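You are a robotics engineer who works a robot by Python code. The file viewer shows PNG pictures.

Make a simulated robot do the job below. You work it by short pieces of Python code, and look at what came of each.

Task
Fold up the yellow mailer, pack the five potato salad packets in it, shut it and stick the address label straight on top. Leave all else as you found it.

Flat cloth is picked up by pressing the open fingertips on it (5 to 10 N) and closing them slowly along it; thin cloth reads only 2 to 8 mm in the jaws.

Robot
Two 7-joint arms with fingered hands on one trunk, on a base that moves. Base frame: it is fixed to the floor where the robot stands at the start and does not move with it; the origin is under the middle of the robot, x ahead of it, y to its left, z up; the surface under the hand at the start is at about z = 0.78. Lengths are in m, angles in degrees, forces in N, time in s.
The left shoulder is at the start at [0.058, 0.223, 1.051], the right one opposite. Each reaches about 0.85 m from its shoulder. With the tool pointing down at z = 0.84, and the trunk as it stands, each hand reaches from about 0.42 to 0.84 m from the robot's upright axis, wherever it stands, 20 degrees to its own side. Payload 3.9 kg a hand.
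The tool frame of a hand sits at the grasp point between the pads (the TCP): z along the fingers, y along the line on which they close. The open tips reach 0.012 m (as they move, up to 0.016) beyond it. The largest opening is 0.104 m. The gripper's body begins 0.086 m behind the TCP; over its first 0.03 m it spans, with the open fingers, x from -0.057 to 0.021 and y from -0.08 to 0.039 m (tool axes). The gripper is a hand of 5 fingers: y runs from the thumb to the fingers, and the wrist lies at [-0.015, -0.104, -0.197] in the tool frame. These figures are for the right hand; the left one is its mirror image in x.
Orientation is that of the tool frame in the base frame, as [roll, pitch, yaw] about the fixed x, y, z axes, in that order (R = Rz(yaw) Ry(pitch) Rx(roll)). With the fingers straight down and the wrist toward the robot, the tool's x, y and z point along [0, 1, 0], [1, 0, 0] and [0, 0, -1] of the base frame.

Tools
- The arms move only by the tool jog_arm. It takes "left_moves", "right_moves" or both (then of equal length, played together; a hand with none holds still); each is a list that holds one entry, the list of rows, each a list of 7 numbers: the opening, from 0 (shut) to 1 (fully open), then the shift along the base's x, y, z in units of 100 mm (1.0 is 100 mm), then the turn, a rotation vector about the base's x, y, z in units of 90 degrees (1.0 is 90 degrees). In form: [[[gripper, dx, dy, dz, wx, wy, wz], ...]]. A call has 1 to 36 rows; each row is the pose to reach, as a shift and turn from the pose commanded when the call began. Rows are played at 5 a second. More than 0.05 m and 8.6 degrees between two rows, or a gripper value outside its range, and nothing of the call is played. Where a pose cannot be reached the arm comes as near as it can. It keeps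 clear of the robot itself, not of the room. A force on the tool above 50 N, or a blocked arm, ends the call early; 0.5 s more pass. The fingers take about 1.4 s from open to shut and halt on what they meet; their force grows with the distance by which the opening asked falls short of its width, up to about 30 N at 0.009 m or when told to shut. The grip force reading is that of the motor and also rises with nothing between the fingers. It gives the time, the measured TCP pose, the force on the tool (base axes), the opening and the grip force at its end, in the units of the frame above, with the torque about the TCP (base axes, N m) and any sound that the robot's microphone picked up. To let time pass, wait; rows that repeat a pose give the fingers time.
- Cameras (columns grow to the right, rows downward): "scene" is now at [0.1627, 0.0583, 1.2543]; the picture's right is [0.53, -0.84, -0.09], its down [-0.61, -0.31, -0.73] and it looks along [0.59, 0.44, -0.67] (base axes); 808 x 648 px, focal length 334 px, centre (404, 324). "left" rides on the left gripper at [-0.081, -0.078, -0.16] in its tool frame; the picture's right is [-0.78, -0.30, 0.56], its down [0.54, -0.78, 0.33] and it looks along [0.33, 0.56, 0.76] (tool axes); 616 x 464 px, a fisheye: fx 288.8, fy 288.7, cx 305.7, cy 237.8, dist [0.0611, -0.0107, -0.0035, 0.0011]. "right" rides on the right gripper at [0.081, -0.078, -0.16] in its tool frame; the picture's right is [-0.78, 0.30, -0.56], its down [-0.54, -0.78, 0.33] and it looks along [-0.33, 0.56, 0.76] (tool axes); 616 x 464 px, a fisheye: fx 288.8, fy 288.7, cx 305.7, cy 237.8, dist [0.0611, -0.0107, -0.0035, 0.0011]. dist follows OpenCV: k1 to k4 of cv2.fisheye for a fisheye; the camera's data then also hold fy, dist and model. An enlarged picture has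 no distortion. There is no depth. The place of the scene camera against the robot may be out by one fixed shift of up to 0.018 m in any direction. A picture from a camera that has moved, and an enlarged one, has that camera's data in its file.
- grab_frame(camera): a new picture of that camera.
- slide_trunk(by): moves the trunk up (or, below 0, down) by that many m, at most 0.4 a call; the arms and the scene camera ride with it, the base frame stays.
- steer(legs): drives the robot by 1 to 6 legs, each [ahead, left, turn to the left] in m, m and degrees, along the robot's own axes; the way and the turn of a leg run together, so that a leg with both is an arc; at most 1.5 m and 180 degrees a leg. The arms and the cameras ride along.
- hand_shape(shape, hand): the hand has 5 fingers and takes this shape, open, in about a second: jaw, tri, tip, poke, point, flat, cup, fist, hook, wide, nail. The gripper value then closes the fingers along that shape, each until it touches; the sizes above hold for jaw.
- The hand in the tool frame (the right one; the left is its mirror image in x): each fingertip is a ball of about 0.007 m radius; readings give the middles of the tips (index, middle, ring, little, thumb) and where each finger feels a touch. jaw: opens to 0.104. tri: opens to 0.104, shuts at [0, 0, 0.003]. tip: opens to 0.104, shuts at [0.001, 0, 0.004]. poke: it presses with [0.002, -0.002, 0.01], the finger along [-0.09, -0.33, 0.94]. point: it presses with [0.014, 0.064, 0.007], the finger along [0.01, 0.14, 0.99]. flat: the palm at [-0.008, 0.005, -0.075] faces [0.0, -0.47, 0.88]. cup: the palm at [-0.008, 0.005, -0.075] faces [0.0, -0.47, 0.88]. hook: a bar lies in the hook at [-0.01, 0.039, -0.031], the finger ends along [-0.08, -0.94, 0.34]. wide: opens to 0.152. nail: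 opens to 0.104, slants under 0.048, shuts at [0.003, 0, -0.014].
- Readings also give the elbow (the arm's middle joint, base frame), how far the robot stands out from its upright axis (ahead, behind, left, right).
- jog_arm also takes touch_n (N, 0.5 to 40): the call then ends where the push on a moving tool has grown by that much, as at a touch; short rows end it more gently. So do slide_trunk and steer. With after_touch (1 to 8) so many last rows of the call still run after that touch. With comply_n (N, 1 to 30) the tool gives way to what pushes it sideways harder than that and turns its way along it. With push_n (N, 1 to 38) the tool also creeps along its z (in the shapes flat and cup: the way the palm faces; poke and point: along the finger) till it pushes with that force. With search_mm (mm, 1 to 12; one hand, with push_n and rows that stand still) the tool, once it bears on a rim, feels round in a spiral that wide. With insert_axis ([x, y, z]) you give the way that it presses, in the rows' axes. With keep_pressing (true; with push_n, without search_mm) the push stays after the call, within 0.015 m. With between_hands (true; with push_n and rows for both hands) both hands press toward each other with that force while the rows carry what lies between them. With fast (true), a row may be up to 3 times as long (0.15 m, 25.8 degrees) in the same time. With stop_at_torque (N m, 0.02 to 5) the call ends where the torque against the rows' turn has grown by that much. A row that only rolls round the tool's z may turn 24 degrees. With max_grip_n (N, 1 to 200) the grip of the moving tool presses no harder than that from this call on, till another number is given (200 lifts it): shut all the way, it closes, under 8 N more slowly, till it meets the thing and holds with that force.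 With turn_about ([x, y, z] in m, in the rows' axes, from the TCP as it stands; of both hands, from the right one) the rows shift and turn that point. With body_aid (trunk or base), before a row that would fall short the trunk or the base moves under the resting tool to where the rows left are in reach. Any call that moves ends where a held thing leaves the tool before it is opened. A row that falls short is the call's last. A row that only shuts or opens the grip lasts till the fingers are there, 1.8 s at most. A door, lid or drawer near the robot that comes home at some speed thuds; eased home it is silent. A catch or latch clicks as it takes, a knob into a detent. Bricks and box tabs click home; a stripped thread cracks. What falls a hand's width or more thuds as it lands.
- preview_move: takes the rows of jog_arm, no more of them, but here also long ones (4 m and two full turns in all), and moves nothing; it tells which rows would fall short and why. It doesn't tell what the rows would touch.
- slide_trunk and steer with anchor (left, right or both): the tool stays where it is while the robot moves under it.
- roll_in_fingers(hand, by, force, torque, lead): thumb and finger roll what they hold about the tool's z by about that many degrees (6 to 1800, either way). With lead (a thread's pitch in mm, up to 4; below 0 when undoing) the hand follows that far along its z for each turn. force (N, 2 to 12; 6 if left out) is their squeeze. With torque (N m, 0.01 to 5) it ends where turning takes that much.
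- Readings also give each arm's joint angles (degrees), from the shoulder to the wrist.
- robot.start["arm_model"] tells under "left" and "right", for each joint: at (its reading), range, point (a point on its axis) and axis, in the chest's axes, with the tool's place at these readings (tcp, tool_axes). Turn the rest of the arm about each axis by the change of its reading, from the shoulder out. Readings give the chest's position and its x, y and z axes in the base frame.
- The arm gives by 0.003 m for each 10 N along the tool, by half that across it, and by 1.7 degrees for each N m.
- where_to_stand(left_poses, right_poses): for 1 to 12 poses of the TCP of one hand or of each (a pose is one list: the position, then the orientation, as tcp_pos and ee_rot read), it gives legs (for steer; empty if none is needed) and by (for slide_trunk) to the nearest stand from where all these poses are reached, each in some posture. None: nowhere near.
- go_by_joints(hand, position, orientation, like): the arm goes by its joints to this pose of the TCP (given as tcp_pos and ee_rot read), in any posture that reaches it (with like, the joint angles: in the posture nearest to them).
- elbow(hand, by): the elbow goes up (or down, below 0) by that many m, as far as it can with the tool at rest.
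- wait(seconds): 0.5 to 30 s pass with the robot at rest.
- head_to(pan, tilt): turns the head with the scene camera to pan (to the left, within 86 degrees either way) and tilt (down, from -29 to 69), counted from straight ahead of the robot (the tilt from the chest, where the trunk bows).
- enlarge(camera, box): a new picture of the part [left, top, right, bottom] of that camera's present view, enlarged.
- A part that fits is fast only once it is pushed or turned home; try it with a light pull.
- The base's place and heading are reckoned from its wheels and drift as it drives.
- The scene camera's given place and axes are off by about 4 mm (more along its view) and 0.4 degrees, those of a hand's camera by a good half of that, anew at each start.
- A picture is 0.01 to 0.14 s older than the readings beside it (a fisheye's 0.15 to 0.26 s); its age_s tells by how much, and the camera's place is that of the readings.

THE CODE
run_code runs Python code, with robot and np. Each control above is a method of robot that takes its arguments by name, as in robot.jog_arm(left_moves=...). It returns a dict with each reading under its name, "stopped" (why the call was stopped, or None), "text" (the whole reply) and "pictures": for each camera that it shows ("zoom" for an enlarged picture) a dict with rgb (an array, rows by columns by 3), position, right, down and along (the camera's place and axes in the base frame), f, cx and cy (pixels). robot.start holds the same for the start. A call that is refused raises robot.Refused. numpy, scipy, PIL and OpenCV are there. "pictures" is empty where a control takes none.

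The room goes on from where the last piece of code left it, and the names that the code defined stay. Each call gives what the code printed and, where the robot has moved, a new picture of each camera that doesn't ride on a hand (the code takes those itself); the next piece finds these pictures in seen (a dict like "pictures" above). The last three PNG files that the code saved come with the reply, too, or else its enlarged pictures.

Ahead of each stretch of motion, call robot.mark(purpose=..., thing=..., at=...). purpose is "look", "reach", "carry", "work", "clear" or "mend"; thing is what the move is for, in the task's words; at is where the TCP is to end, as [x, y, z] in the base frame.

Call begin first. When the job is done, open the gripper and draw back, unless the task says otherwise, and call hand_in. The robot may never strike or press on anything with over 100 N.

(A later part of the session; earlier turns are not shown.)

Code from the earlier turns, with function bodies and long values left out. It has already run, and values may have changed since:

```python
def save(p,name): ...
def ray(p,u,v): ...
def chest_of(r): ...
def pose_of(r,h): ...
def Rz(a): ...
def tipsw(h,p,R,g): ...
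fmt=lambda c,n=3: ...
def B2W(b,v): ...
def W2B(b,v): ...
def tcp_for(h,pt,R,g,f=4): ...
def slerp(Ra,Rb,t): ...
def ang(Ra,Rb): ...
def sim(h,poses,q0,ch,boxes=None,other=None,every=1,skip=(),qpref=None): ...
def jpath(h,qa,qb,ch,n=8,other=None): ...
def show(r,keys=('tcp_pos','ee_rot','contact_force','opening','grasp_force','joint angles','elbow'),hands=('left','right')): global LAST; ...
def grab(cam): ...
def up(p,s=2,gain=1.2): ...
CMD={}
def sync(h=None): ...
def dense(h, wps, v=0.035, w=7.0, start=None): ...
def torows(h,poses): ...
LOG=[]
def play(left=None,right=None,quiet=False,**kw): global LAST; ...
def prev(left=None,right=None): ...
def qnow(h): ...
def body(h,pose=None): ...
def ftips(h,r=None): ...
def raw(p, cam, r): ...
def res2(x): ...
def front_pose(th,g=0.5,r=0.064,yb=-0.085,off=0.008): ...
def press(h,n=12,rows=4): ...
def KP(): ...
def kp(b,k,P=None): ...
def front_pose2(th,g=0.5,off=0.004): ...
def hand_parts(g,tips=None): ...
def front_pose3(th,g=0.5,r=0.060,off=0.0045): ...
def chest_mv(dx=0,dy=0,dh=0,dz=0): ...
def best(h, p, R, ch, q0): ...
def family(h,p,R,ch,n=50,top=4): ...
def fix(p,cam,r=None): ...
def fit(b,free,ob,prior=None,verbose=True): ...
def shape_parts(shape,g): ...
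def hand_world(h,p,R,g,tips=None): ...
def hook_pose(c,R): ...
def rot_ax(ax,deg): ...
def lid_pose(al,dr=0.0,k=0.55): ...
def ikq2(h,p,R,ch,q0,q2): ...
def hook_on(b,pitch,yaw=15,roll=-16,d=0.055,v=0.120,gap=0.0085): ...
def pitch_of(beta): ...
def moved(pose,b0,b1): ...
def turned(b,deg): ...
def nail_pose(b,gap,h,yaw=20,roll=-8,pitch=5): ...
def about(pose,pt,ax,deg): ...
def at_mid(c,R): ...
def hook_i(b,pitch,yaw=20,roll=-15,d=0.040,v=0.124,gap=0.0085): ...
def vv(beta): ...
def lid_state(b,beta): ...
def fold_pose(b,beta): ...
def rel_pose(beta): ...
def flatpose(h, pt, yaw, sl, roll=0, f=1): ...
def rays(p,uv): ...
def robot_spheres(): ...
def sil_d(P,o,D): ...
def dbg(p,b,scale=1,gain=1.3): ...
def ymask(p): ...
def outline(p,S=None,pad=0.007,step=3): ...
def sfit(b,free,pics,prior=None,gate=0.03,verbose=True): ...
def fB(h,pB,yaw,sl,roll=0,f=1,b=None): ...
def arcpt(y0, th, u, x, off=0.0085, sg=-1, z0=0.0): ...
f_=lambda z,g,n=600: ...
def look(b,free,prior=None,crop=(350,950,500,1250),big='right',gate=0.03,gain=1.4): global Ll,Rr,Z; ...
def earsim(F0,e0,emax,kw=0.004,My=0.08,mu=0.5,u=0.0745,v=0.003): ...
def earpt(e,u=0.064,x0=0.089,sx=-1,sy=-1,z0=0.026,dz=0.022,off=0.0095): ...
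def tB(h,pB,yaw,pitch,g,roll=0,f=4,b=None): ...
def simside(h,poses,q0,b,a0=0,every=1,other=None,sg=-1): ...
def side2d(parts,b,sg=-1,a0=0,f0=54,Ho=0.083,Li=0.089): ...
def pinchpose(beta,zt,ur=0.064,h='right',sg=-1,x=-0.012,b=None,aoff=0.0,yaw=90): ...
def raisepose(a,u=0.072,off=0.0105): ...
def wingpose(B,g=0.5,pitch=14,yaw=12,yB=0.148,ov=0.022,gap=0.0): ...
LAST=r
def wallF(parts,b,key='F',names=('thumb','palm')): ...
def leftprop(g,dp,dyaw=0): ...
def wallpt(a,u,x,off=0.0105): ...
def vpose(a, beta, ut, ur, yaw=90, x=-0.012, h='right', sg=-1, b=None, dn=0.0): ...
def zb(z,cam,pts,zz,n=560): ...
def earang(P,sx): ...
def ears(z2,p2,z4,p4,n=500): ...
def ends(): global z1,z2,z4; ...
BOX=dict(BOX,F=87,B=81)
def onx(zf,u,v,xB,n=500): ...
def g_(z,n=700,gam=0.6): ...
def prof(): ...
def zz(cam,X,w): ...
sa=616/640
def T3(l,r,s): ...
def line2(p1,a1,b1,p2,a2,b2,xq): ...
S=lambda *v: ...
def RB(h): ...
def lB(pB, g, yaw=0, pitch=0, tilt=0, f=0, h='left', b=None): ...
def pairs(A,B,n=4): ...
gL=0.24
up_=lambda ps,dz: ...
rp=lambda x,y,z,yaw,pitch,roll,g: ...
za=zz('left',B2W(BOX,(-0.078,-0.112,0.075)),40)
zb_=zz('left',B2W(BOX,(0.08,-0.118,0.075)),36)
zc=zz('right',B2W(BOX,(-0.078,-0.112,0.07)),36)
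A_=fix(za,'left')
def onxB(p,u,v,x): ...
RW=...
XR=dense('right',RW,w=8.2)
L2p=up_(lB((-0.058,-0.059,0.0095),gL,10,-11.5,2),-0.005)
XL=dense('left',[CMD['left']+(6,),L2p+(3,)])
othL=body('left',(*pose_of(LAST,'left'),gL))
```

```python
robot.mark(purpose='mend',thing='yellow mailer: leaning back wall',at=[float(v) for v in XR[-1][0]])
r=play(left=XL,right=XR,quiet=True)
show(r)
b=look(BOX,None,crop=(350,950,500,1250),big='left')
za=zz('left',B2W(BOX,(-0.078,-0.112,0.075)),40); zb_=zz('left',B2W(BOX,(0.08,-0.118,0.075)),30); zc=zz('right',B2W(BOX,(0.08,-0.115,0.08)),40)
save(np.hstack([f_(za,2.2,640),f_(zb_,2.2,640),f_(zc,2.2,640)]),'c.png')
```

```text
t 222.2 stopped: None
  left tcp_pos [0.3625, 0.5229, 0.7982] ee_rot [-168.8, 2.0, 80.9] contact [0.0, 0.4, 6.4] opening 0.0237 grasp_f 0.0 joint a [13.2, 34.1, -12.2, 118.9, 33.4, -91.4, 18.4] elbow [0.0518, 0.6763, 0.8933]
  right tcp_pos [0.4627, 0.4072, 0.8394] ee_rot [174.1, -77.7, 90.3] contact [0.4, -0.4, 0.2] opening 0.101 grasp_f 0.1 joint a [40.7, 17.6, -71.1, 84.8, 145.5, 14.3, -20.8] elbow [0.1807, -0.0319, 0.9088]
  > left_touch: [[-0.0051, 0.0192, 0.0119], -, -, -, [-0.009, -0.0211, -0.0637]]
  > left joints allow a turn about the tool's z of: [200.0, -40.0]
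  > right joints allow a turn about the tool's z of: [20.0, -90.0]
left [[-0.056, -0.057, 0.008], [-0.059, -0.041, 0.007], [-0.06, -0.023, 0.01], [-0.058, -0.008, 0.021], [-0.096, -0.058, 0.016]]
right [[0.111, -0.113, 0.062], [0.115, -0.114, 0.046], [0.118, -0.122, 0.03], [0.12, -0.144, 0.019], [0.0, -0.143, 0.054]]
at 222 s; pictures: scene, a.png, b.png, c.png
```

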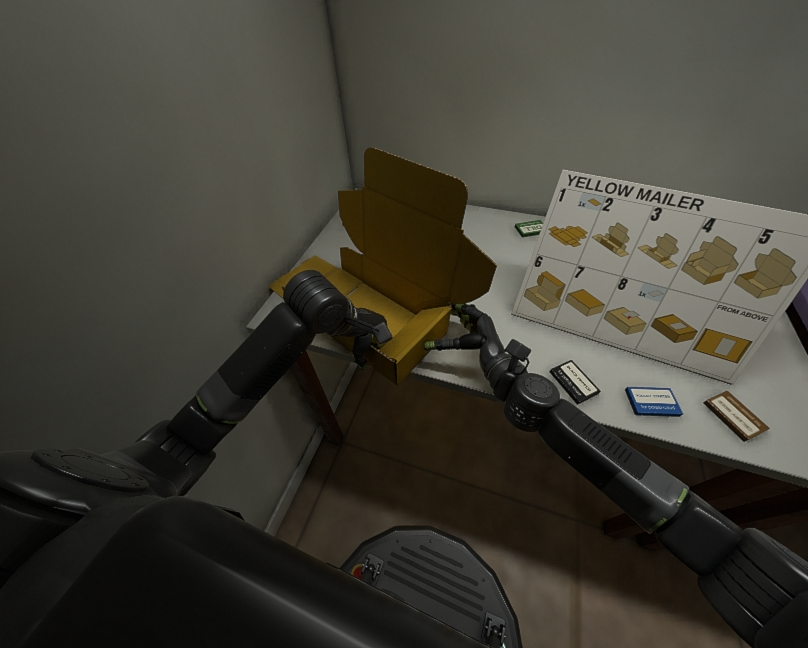

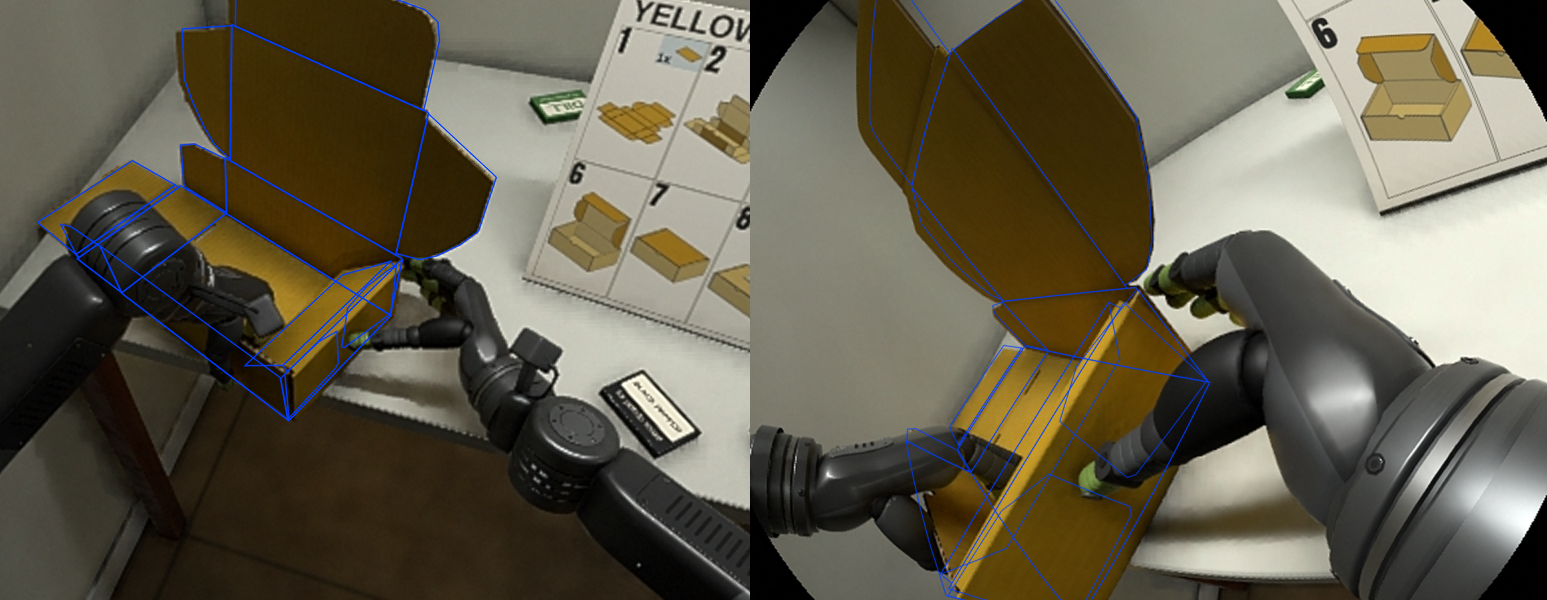

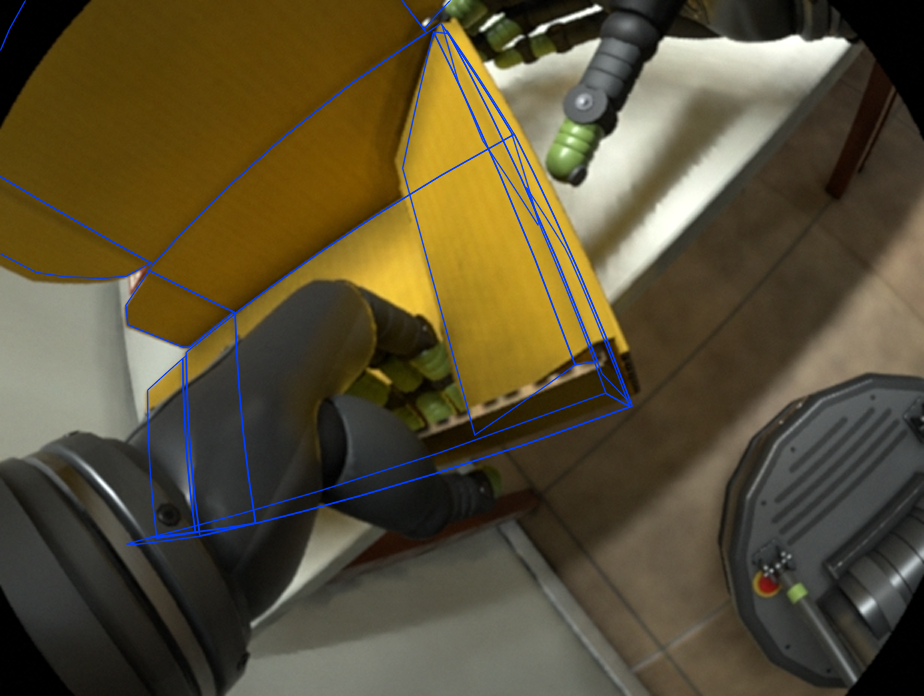

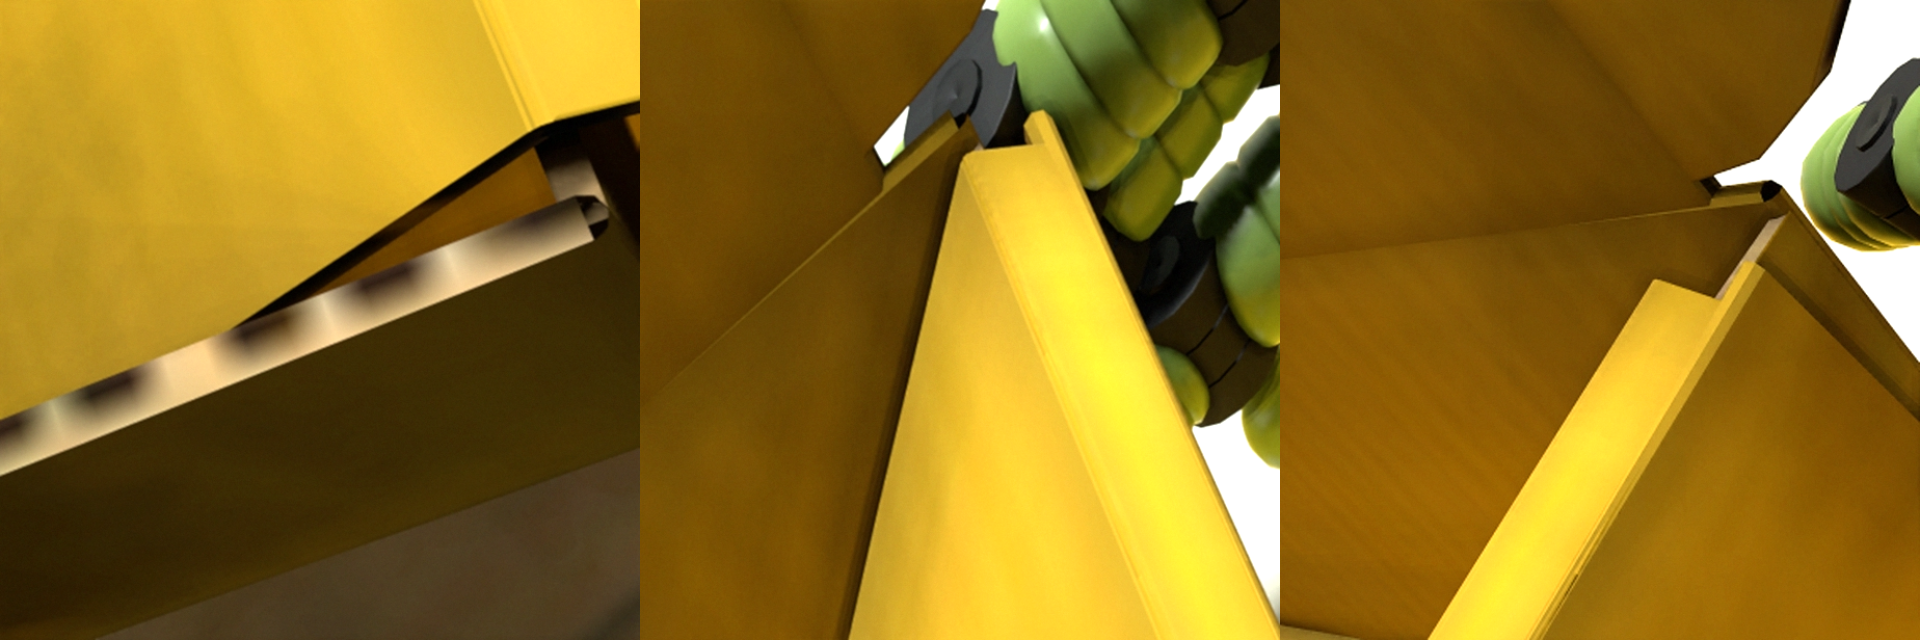

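```python
sync('right')
def shiftB(ps,d,g=None): return (ps[0]+Rz(BOX['yaw'])@np.array(d,float),ps[1],ps[2] if g is None else g)
c=CMD['right']
XR=dense('right',[shiftB(c,(-0.006,0.003,0.002))+(1,),shiftB(c,(-0.0205,0.003,0.002))+(4,)])
robot.mark(purpose='work',thing='yellow mailer: back wall upright',at=[float(v) for v in XR[-1][0]])
r=play(right=XR,touch_n=12,quiet=True); show(r)
def ends2():
    za=zz('left',B2W(BOX,(-0.078,-0.114,0.078)),40); zb_=zz('left',B2W(BOX,(0.08,-0.118,0.075)),30); zc=zz('right',B2W(BOX,(0.08,-0.115,0.08)),40)
    save(np.hstack([f_(za,2.2,640),f_(zb_,2.2,640),f_(zc,2.2,640)]),'c.png')
b=look(BOX,None,crop=(350,950,500,1250),big='left'); ends2()
```

```text
t 223.9 stopped: None
  left tcp_pos [0.3625, 0.5226, 0.7982] ee_rot [-168.8, 2.1, 81.0] contact [-1.1, 0.9, 5.8] opening 0.0233 grasp_f 0.0 joint a [13.2, 34.1, -12.2, 118.9, 33.5, -91.4, 18.4] elbow [0.0518, 0.6763, 0.8933]
  right tcp_pos [0.4429, 0.4179, 0.844] ee_rot [174.1, -77.7, 90.3] contact [0.9, -3.6, -0.9] opening 0.0964 grasp_f 0.1 joint a [40.1, 17.8, -72.8, 88.2, 145.7, 17.8, -21.4] elbow [0.1793, -0.0336, 0.9089]
  > left_touch: [[-0.006, 0.0193, 0.0121], -, -, -, [-0.0088, -0.0219, -0.0625]]
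  > right_touch: [[0.0073, 0.0492, -0.0142], -, -, -, [0.002, -0.0576, 0.0085]]
  > right joints allow a turn about the tool's z of: [10.0, -40.0]
left [[-0.056, -0.057, 0.008], [-0.058, -0.042, 0.007], [-0.06, -0.023, 0.01], [-0.058, -0.009, 0.021], [-0.096, -0.058, 0.017]]
right [[0.095, -0.11, 0.068], [0.093, -0.111, 0.051], [0.096, -0.119, 0.035], [0.098, -0.141, 0.024], [-0.023, -0.14, 0.059]]
at 224 s; pictures: scene, a.png, b.png, c.png
```

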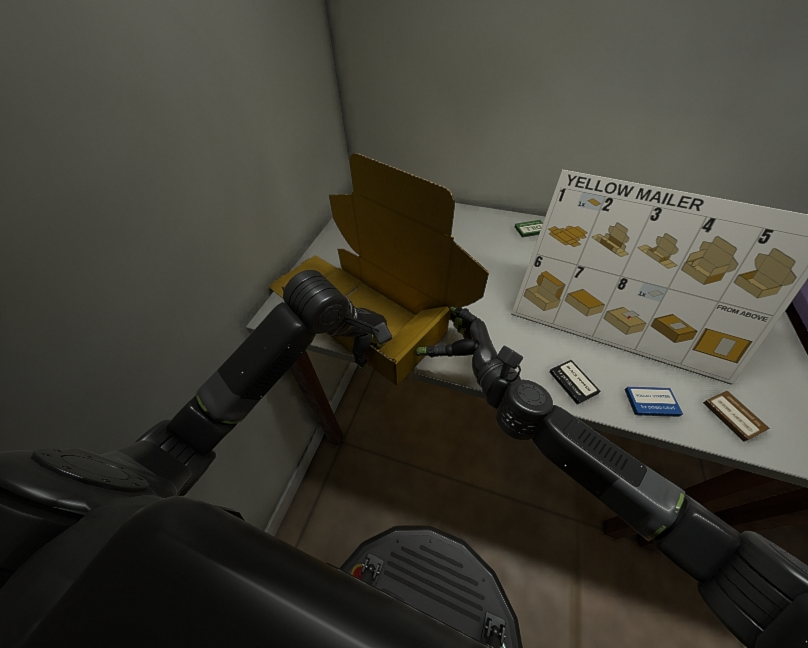

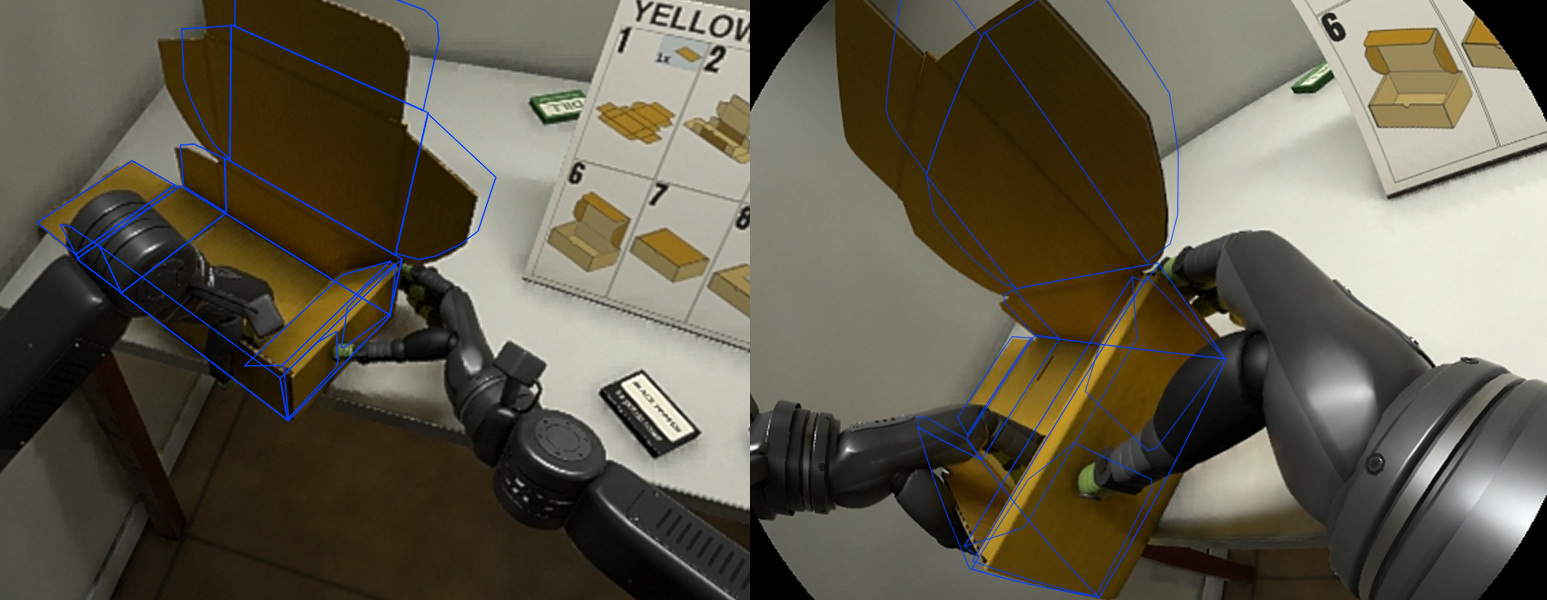

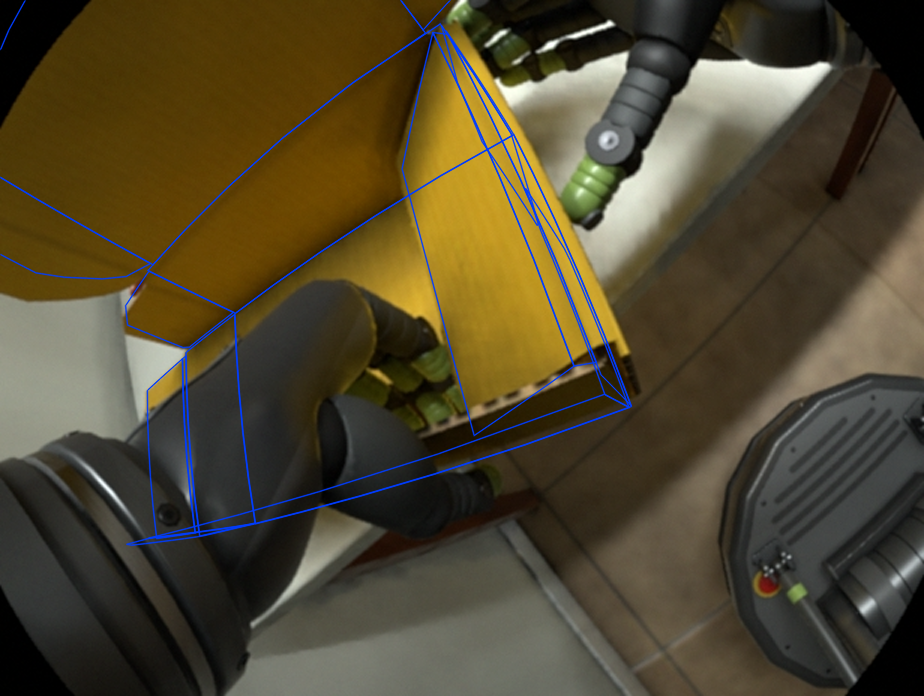

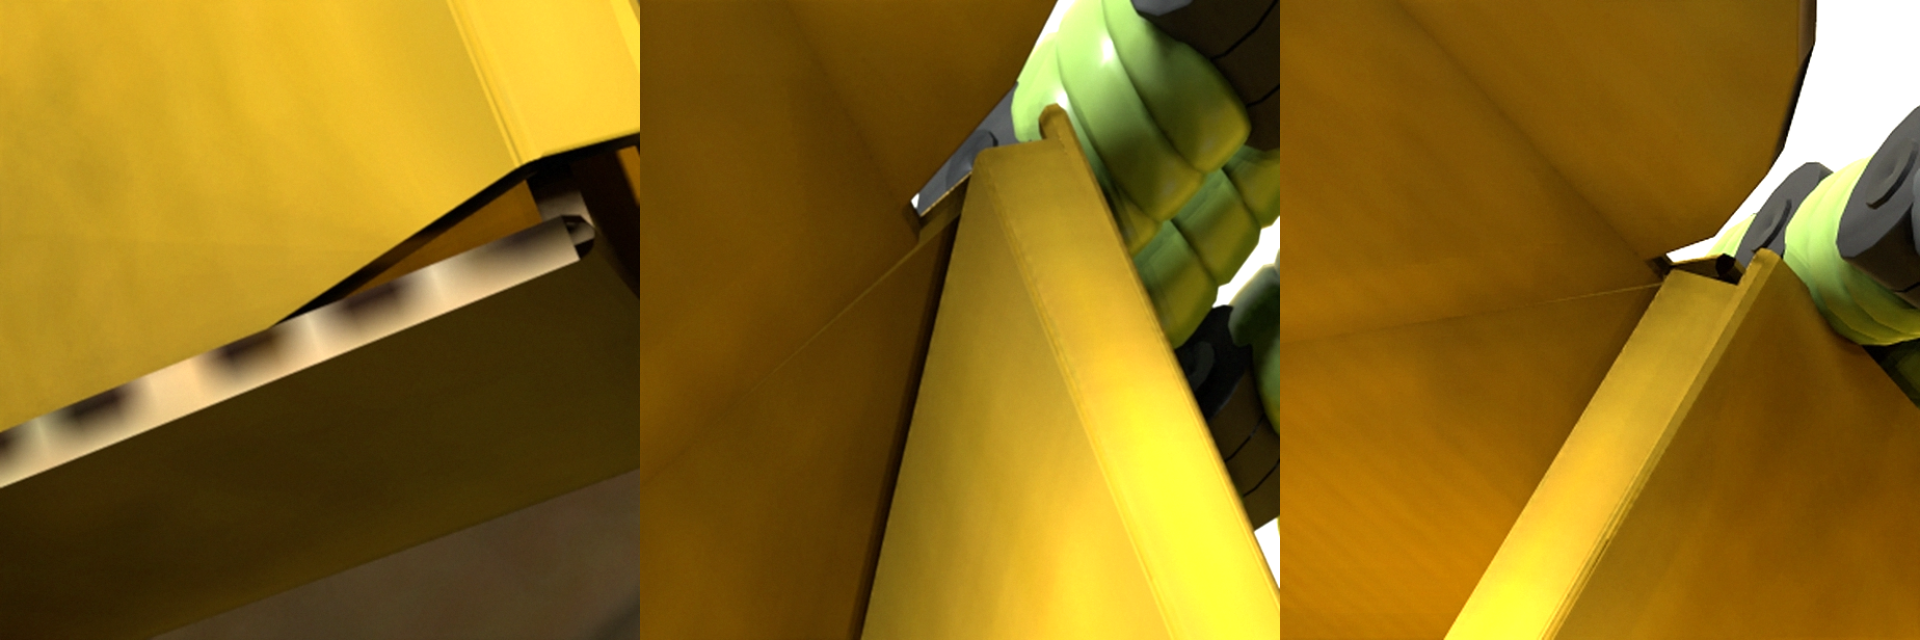

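```python
BOX.update(B=90,F=89,sR=70,iR=62)
LW=[lB((-0.058,-0.066,0.0078),gL,10,-11.5,2)+(2,),lB((-0.058,-0.080,0.0095),gL,10,-12,3)+(3,),lB((-0.058,-0.098,0.013),gL,8,-12.5,10)+(4,),lB((-0.058,-0.1145,0.0155),gL,6,-13,17)+(4,)]
XL=dense('left',LW)
othR=body('right')
bs=[dict(BOX,sR=s,iR=i) for s,i in zip(np.linspace(70,90,len(XL)),np.linspace(62,90,len(XL)))]
QL=sim('left',XL,qnow('left'),chest_of(LAST),bs,othR,every=2,skip=('table',))
print(np.round([W2B(BOX,t) for t in tipsw('left',*XL[-1])],3).tolist())
```

```text
0 [0.358 0.519 0.797] e0 [ 13  34 -13 119  33 -92  18] m23 | idx/iR:-9 mid/base:-3 idx/base:-2 thumb/F:-2 | other idx/thumb:64
2 [0.356 0.511 0.799] e0 [ 14  33 -13 119  33 -93  19] m22 | idx/iR:-9 mid/base:-1 thumb/F:-0 idx/base:0 | other idx/thumb:56
4 [0.353 0.503 0.8  ] e0 [ 14  32 -14 120  33 -94  20] m21 | idx/iR:-8 thumb/F:-0 mid/base:0 idx/base:1 | other idx/thumb:48
6 [0.35  0.495 0.802] e0 [ 14  32 -13 119  37 -94  19] m21 | idx/iR:-8 thumb/F:0 mid/base:1 ring/base:3 | other idx/thumb:41
8 [0.348 0.487 0.803] e0 [ 14  31 -11 118  40 -93  19] m22 | idx/iR:-7 thumb/F:1 mid/base:2 ring/base:2 | other idx/thumb:34
10 [0.345 0.48  0.804] e0 [ 14  31 -10 117  44 -93  18] m22 | idx/iR:-5 thumb/F:1 ring/base:2 mid/base:2 | other idx/thumb:28
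12 [0.343 0.473 0.805] e0 [ 14  30  -9 116  47 -93  17] m22 | idx/iR:-3 ring/base:1 thumb/F:1 mid/base:2 | other idx/thumb:22
[[-0.058, -0.115, 0.015], [-0.06, -0.098, 0.01], [-0.06, -0.082, 0.009], [-0.057, -0.063, 0.017], [-0.097, -0.11, 0.024]]
at 224 s; pictures: none, as the robot has not moved
```

```python
LW=[lB((-0.057,-0.066,0.0078),gL,10,-11.5,2)+(2,),lB((-0.056,-0.080,0.0095),gL,10,-12,3)+(3,),lB((-0.055,-0.098,0.013),gL,8,-12.5,10)+(4,),lB((-0.0545,-0.1145,0.0155),gL,6,-13,17)+(4,)]
XL=dense('left',LW)
robot.mark(purpose='work',thing='yellow mailer: right inner wall out against the ears',at=[float(v) for v in XL[-1][0]])
r=play(left=XL,touch_n=14,quiet=True); show(r)
b=look(BOX,None,crop=(350,950,500,1250),big='left'); ends2()
```

```text
t 227.1 stopped: None
  left tcp_pos [0.3473, 0.4749, 0.8043] ee_rot [-165.4, 16.6, 77.5] contact [-0.9, 7.0, 0.0] opening 0.0232 grasp_f 0.0 joint a [13.6, 30.1, -9.0, 116.1, 46.6, -92.4, 16.9] elbow [0.0567, 0.6568, 0.8818]
  right tcp_pos [0.4447, 0.4154, 0.8428] ee_rot [174.1, -77.8, 90.6] contact [2.4, -6.0, 1.4] opening 0.0953 grasp_f 0.0 joint a [40.4, 18.2, -72.9, 88.1, 146.1, 17.3, -21.3] elbow [0.179, -0.0337, 0.9106]
  > left_touch: [[-0.0089, 0.0194, 0.0129], -, [0.0314, 0.0193, 0.0079], -, [-0.0017, -0.0242, -0.0583]]
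  > right_touch: [[0.0064, 0.0403, -0.0157], -, -, -, [0.0005, -0.0576, 0.0069]]
  > left joints allow a turn about the tool's z of: [190.0, -140.0]
left [[-0.056, -0.111, 0.015], [-0.057, -0.095, 0.01], [-0.057, -0.077, 0.008], [-0.053, -0.06, 0.015], [-0.093, -0.106, 0.023]]
right [[0.088, -0.11, 0.064], [0.095, -0.112, 0.049], [0.099, -0.12, 0.034], [0.101, -0.142, 0.023], [-0.019, -0.143, 0.058]]
at 229 s; pictures: scene, a.png, b.png, c.png
```

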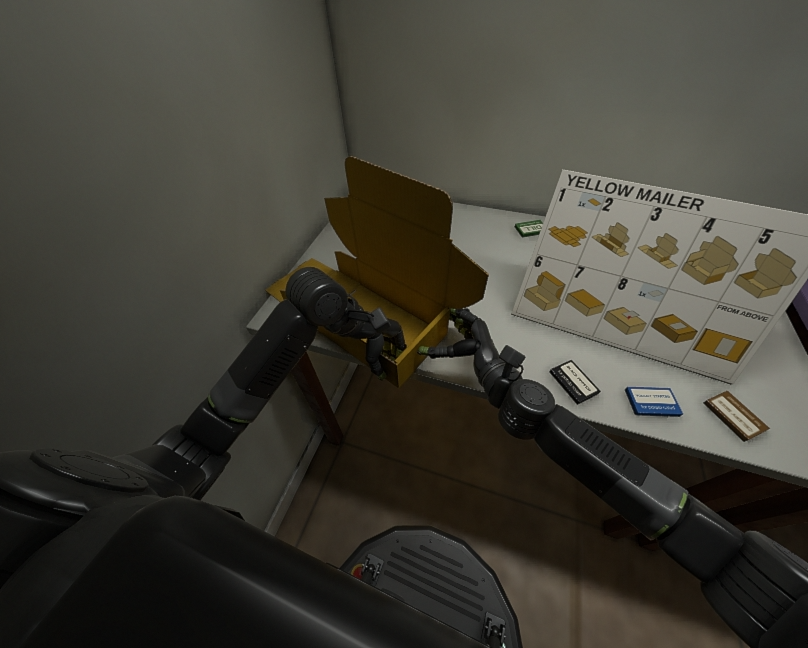

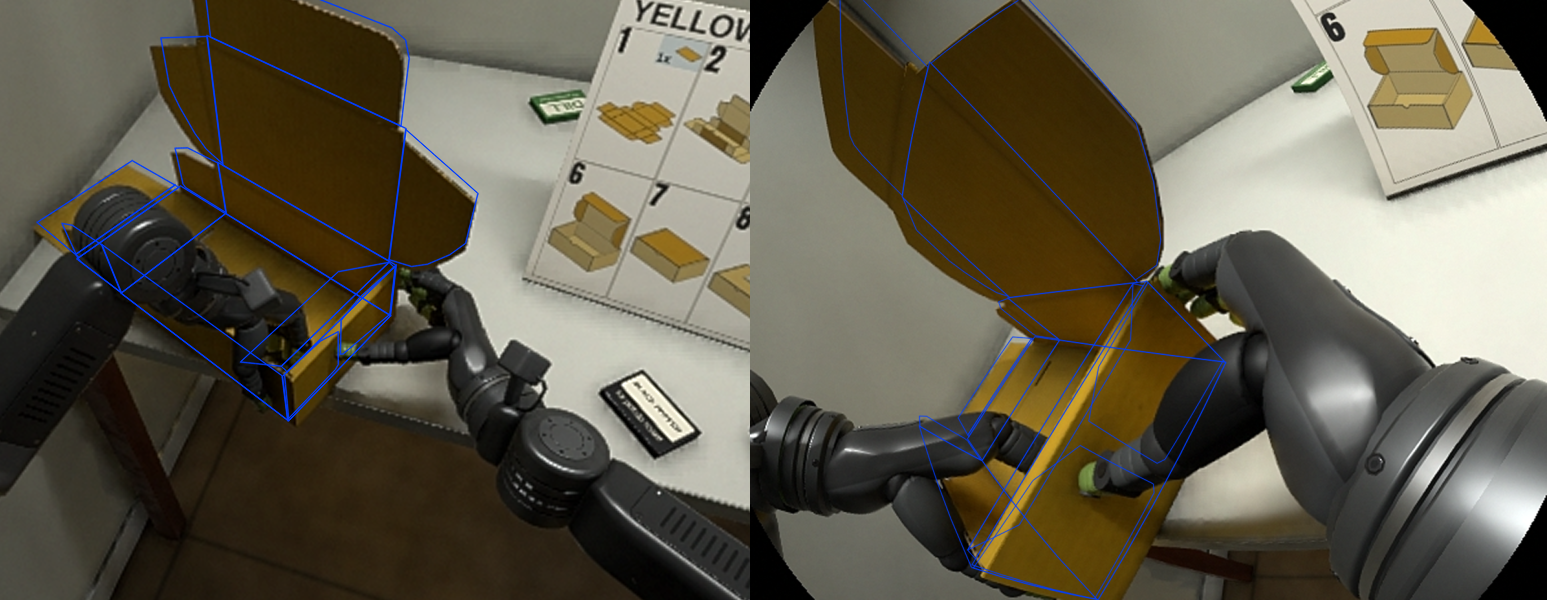

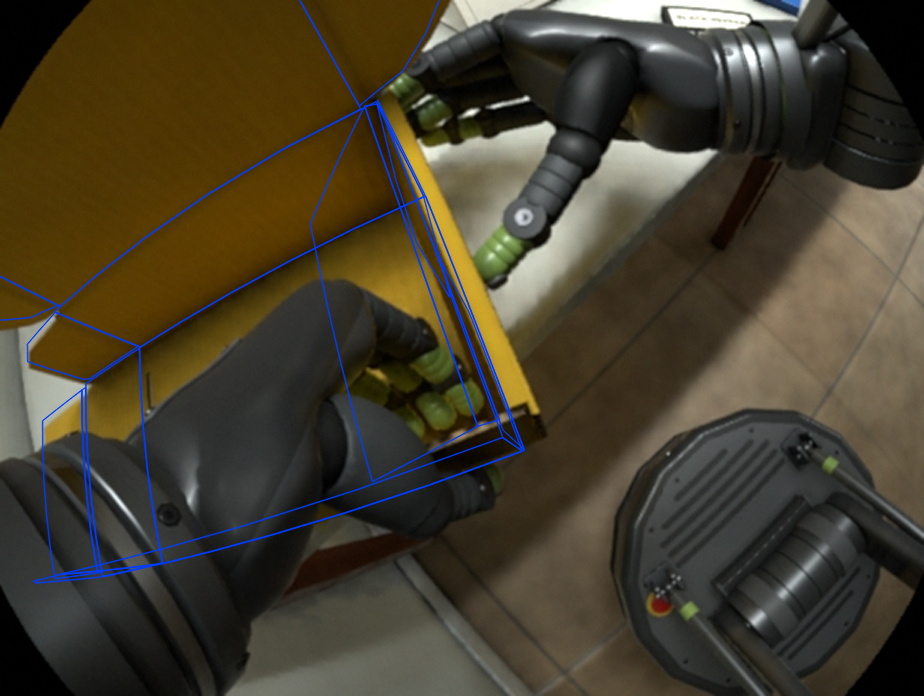

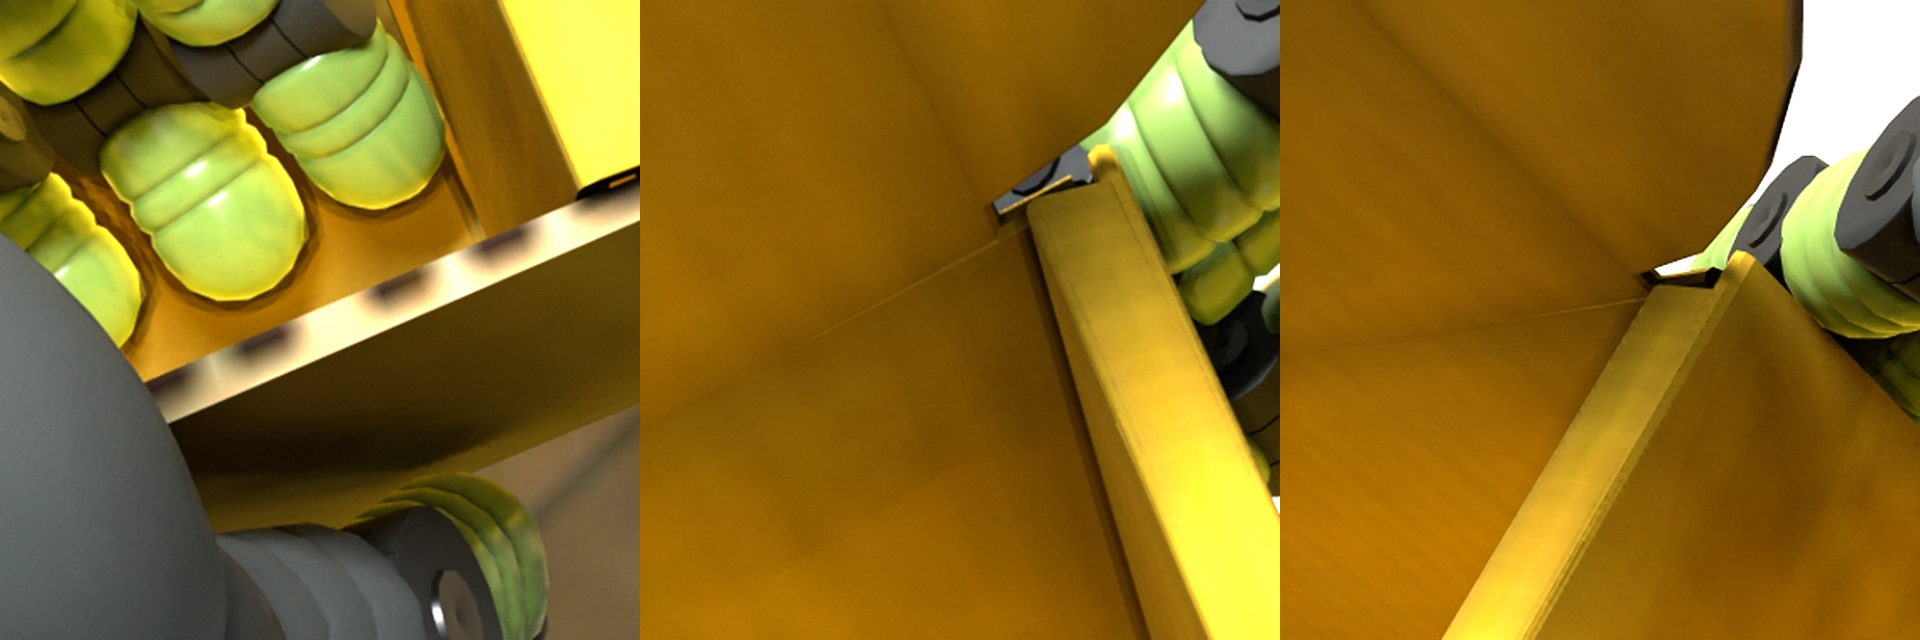

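```python
print(LOG[-1])
za=zz('left',B2W(BOX,(0.04,-0.12,0.0)),30); zb_=zz('left',B2W(BOX,(-0.02,-0.12,0.0)),30); zc=zz('left',B2W(BOX,(-0.078,-0.128,0.083)),30)
save(np.hstack([f_(za,3,640),f_(zb_,3,640),f_(zc,2.5,640)]),'a.png')
za=zz('scene',B2W(BOX,(-0.075,-0.125,0.05)),30); zb_=zz('right',B2W(BOX,(-0.08,-0.128,0.08)),36); zc=zz('scene',B2W(BOX,(0.05,-0.12,0.04)),30)
save(np.hstack([f_(za,1.8,640),f_(zb_,2.2,640),f_(zc,1.8,640)]),'b.png')
```

```text
time: 227.1
left_tcp_pos: [0.3473, 0.4749, 0.8043]
left_ee_rot: [-165.4, 16.6, 77.5]
left_contact_force: [-0.9, 7.0, 0.0]
left_moment: [0.16, -0.08, 0.14]
left_opening: 0.0232
left_grasp_force: 0.0
left_shape: jaw
left_fingertips: [[-0.0057, 0.0179, 0.0039], [0.0103, 0.0193, 0.004], [0.0283, 0.0204, 0.0006], [0.0421, 0.0228, -0.0117], [0.0008, -0.0195, 0.0031]]
left_touch: [[-0.0089, 0.0194, 0.0129], -, [0.0314, 0.0193, 0.0079], -, [-0.0017, -0.0242, -0.0583]]
left_joint angles: [13.6, 30.1, -9.0, 116.1, 46.6, -92.4, 16.9]
left_elbow: [0.0567, 0.6568, 0.8818]
right_tcp_pos: [0.4447, 0.4154, 0.8428]
right_ee_rot: [174.1, -77.8, 90.6]
right_contact_force: [2.4, -6.0, 1.4]
right_moment: [0.02, 0.08, 0.27]
right_opening: 0.0953
right_grasp_force: 0.0
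right_shape: jaw
right_fingertips: [[0.0047, 0.0526, 0.0051], [-0.011, 0.059, 0.0047], [-0.0279, 0.06, -0.0002], [-0.0433, 0.0564, -0.0194], [-0.0005, -0.0593, 0.0009]]
right_touch: [[0.0064, 0.0403, -0.0157], -, -, -, [0.0005, -0.0576, 0.0069]]
right_joint angles: [40.4, 18.2, -72.9, 88.1, 146.1, 17.3, -21.3]
right_elbow: [0.179, -0.0337, 0.9106]
left joints allow a turn about the tool's z of: [190.0, -140.0]
trunk travel left (down, up): [-0.274, 0.118]
robot x, y, heading: [-0.043, 0.2704, -0.4]
stands out: [0.56, 0.382, 0.459, 0.378]
chest position: [-0.0572, 0.2748, 1.1596]
chest axes: [[0.9986, -0.0053, -0.0518], [0.0053, 1.0, -0.0008], [0.0518, 0.0005, 0.9987]]
head pan, tilt: [22.0, 48.0]
at 233 s; pictures: a.png, b.png
```

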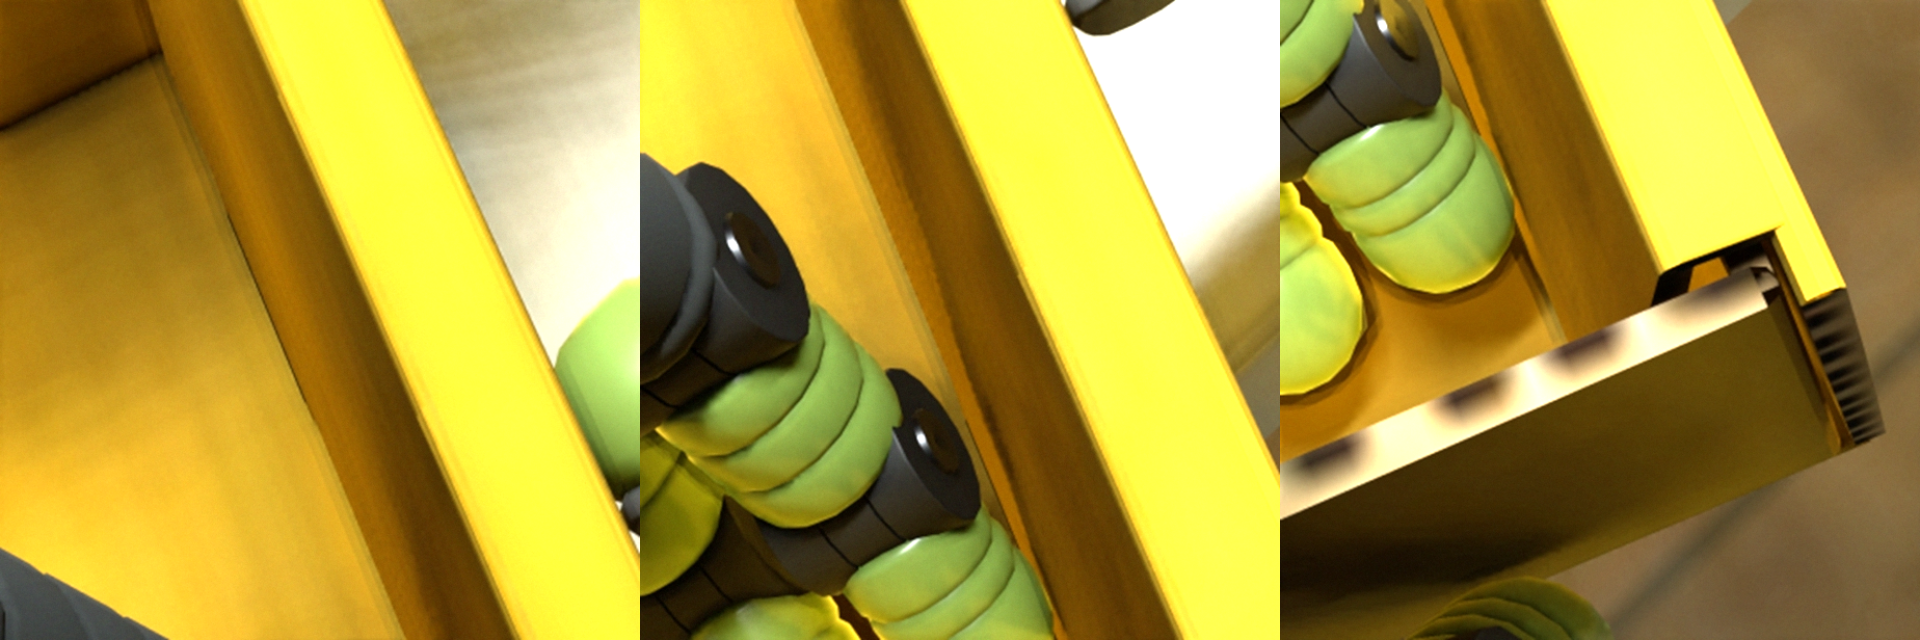

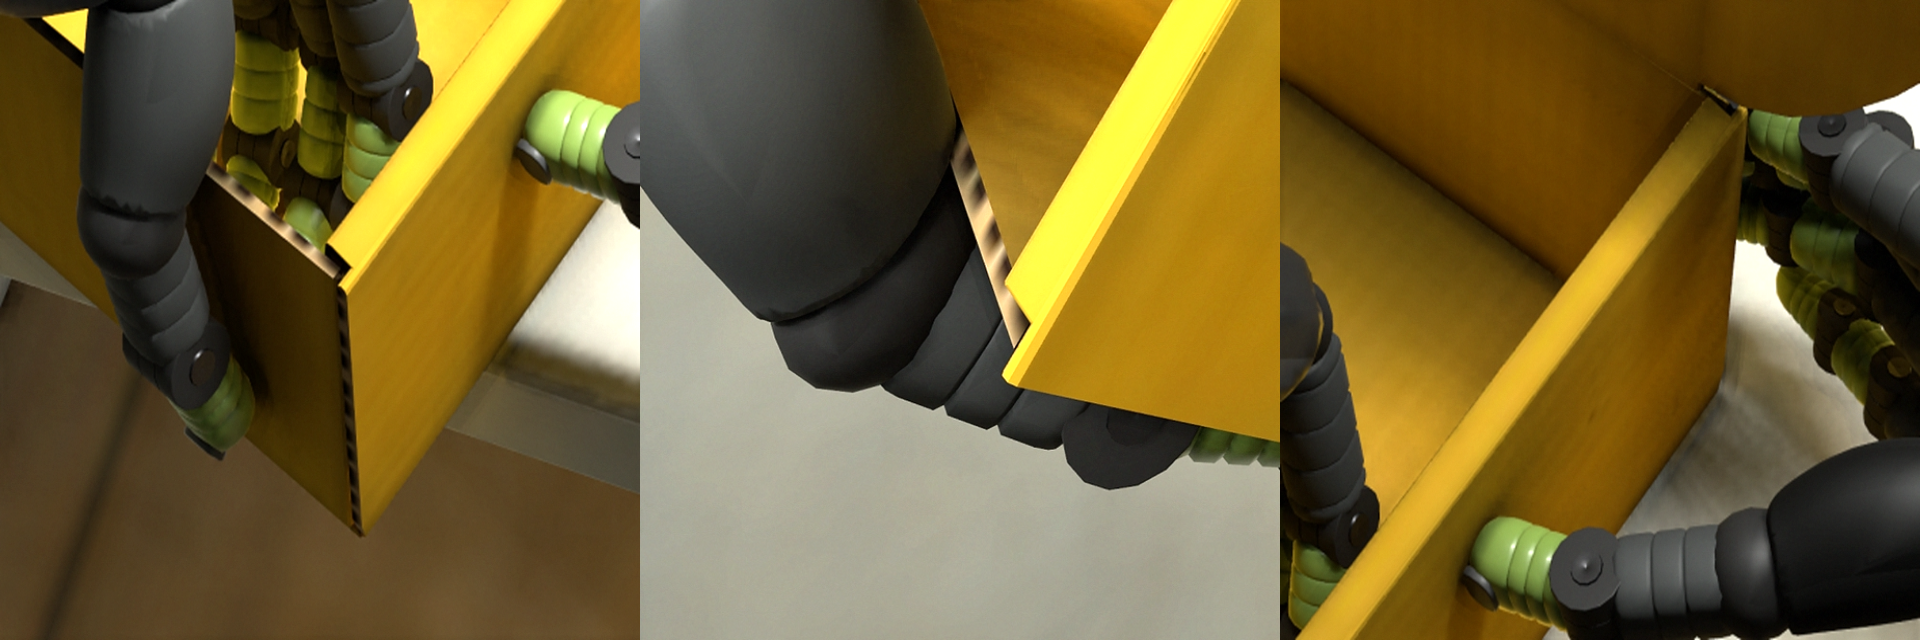

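```python
for pit in (-4,-1,2):
    ps=lB((-0.022,-0.1145,0.0155),0.55,5,pit,17); print(pit,np.round([W2B(BOX,t) for t in tipsw('left',*ps)],3).tolist())
    sim('left',[ps],qnow('left'),chest_of(LAST),dict(BOX,sR=90,iR=90),body('right'),skip=('table',))
sim('left',[CMD['left']],qnow('left'),chest_of(LAST),dict(BOX,sR=90,iR=90),body('right'),skip=('table',))
```

```text
-4 [[-0.022, -0.115, 0.015], [-0.024, -0.098, 0.01], [-0.024, -0.081, 0.009], [-0.025, -0.062, 0.02], [-0.094, -0.113, 0.021]]
0 [0.36  0.465 0.803] e0 [  9  29  -7 118  43 -83  15] m26 | thumb/F:-8 idx/iR:-3 ring/base:1 mid/base:2 | other idx/thumb:19
-1 [[-0.022, -0.115, 0.015], [-0.024, -0.098, 0.01], [-0.024, -0.081, 0.009], [-0.026, -0.062, 0.02], [-0.094, -0.114, 0.018]]
0 [0.36  0.465 0.801] e0 [  7  28  -6 120  42 -80  14] m24 | thumb/F:-6 idx/iR:-3 ring/base:1 mid/base:2 | other idx/thumb:19
2 [[-0.022, -0.115, 0.015], [-0.023, -0.098, 0.01], [-0.024, -0.081, 0.009], [-0.027, -0.062, 0.02], [-0.094, -0.115, 0.014]]
0 [0.36  0.464 0.8  ] e0 [  4  28  -5 121  41 -76  13] m23 | thumb/F:-5 idx/iR:-3 ring/base:1 mid/base:2 | other idx/thumb:19
0 [0.346 0.472 0.805] e0 [ 14  30  -9 116  47 -93  17] m22 | idx/iR:-3 thumb/F:-2 ring/base:1 mid/base:2 | other idx/thumb:21
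at 233 s; pictures: none, as the robot has not moved
```

```python
LW=[lB((-0.025,-0.1145,0.0155),0.55,5,2,17)+(4,),lB((-0.025,-0.124,0.0150),0.55,5,2,17)+(4,)]
XL=dense('left',LW)
robot.mark(purpose='work',thing='yellow mailer: right inner wall out against the ears',at=[float(v) for v in XL[-1][0]])
r=play(left=XL,touch_n=18,quiet=True); show(r)
b=look(BOX,None,crop=(350,950,500,1250),big='left')
za=zz('left',B2W(BOX,(0.04,-0.12,0.0)),30); zb_=zz('left',B2W(BOX,(-0.04,-0.12,0.0)),30); zc=zz('left',B2W(BOX,(-0.078,-0.13,0.083)),30)
save(np.hstack([f_(za,3,640),f_(zb_,3,640),f_(zc,2.2,640)]),'c.png')
```

```text
t 235.6 stopped: None
  left tcp_pos [0.3568, 0.4612, 0.8001] ee_rot [179.3, 16.7, 77.0] contact [1.8, 9.4, -0.1] opening 0.0585 grasp_f 0.1 joint a [3.2, 27.4, -5.8, 122.6, 38.7, -76.5, 15.2] elbow [0.0029, 0.6463, 0.8679]
  right tcp_pos [0.4431, 0.4151, 0.8433] ee_rot [173.8, -77.7, 91.2] contact [-2.0, -6.8, 0.4] opening 0.0911 grasp_f 0.0 joint a [40.4, 18.3, -73.0, 88.1, 145.9, 16.8, -21.3] elbow [0.1787, -0.0357, 0.9095]
  > left_touch: [[-0.0103, 0.0425, 0.011], -, -, -, [-0.0071, -0.0242, -0.065]]
  > right_touch: [-, -, -, -, [0.0039, -0.0621, 0.0073]]
  > left joints allow a turn about the tool's z of: [210.0, -70.0]
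left [[-0.018, -0.116, 0.016], [-0.025, -0.101, 0.01], [-0.027, -0.084, 0.01], [-0.027, -0.066, 0.017], [-0.096, -0.119, 0.015]]
right [[0.093, -0.112, 0.067], [0.094, -0.113, 0.05], [0.097, -0.121, 0.034], [0.099, -0.143, 0.023], [-0.019, -0.144, 0.06]]
at 238 s; pictures: scene, a.png, b.png, c.png
```

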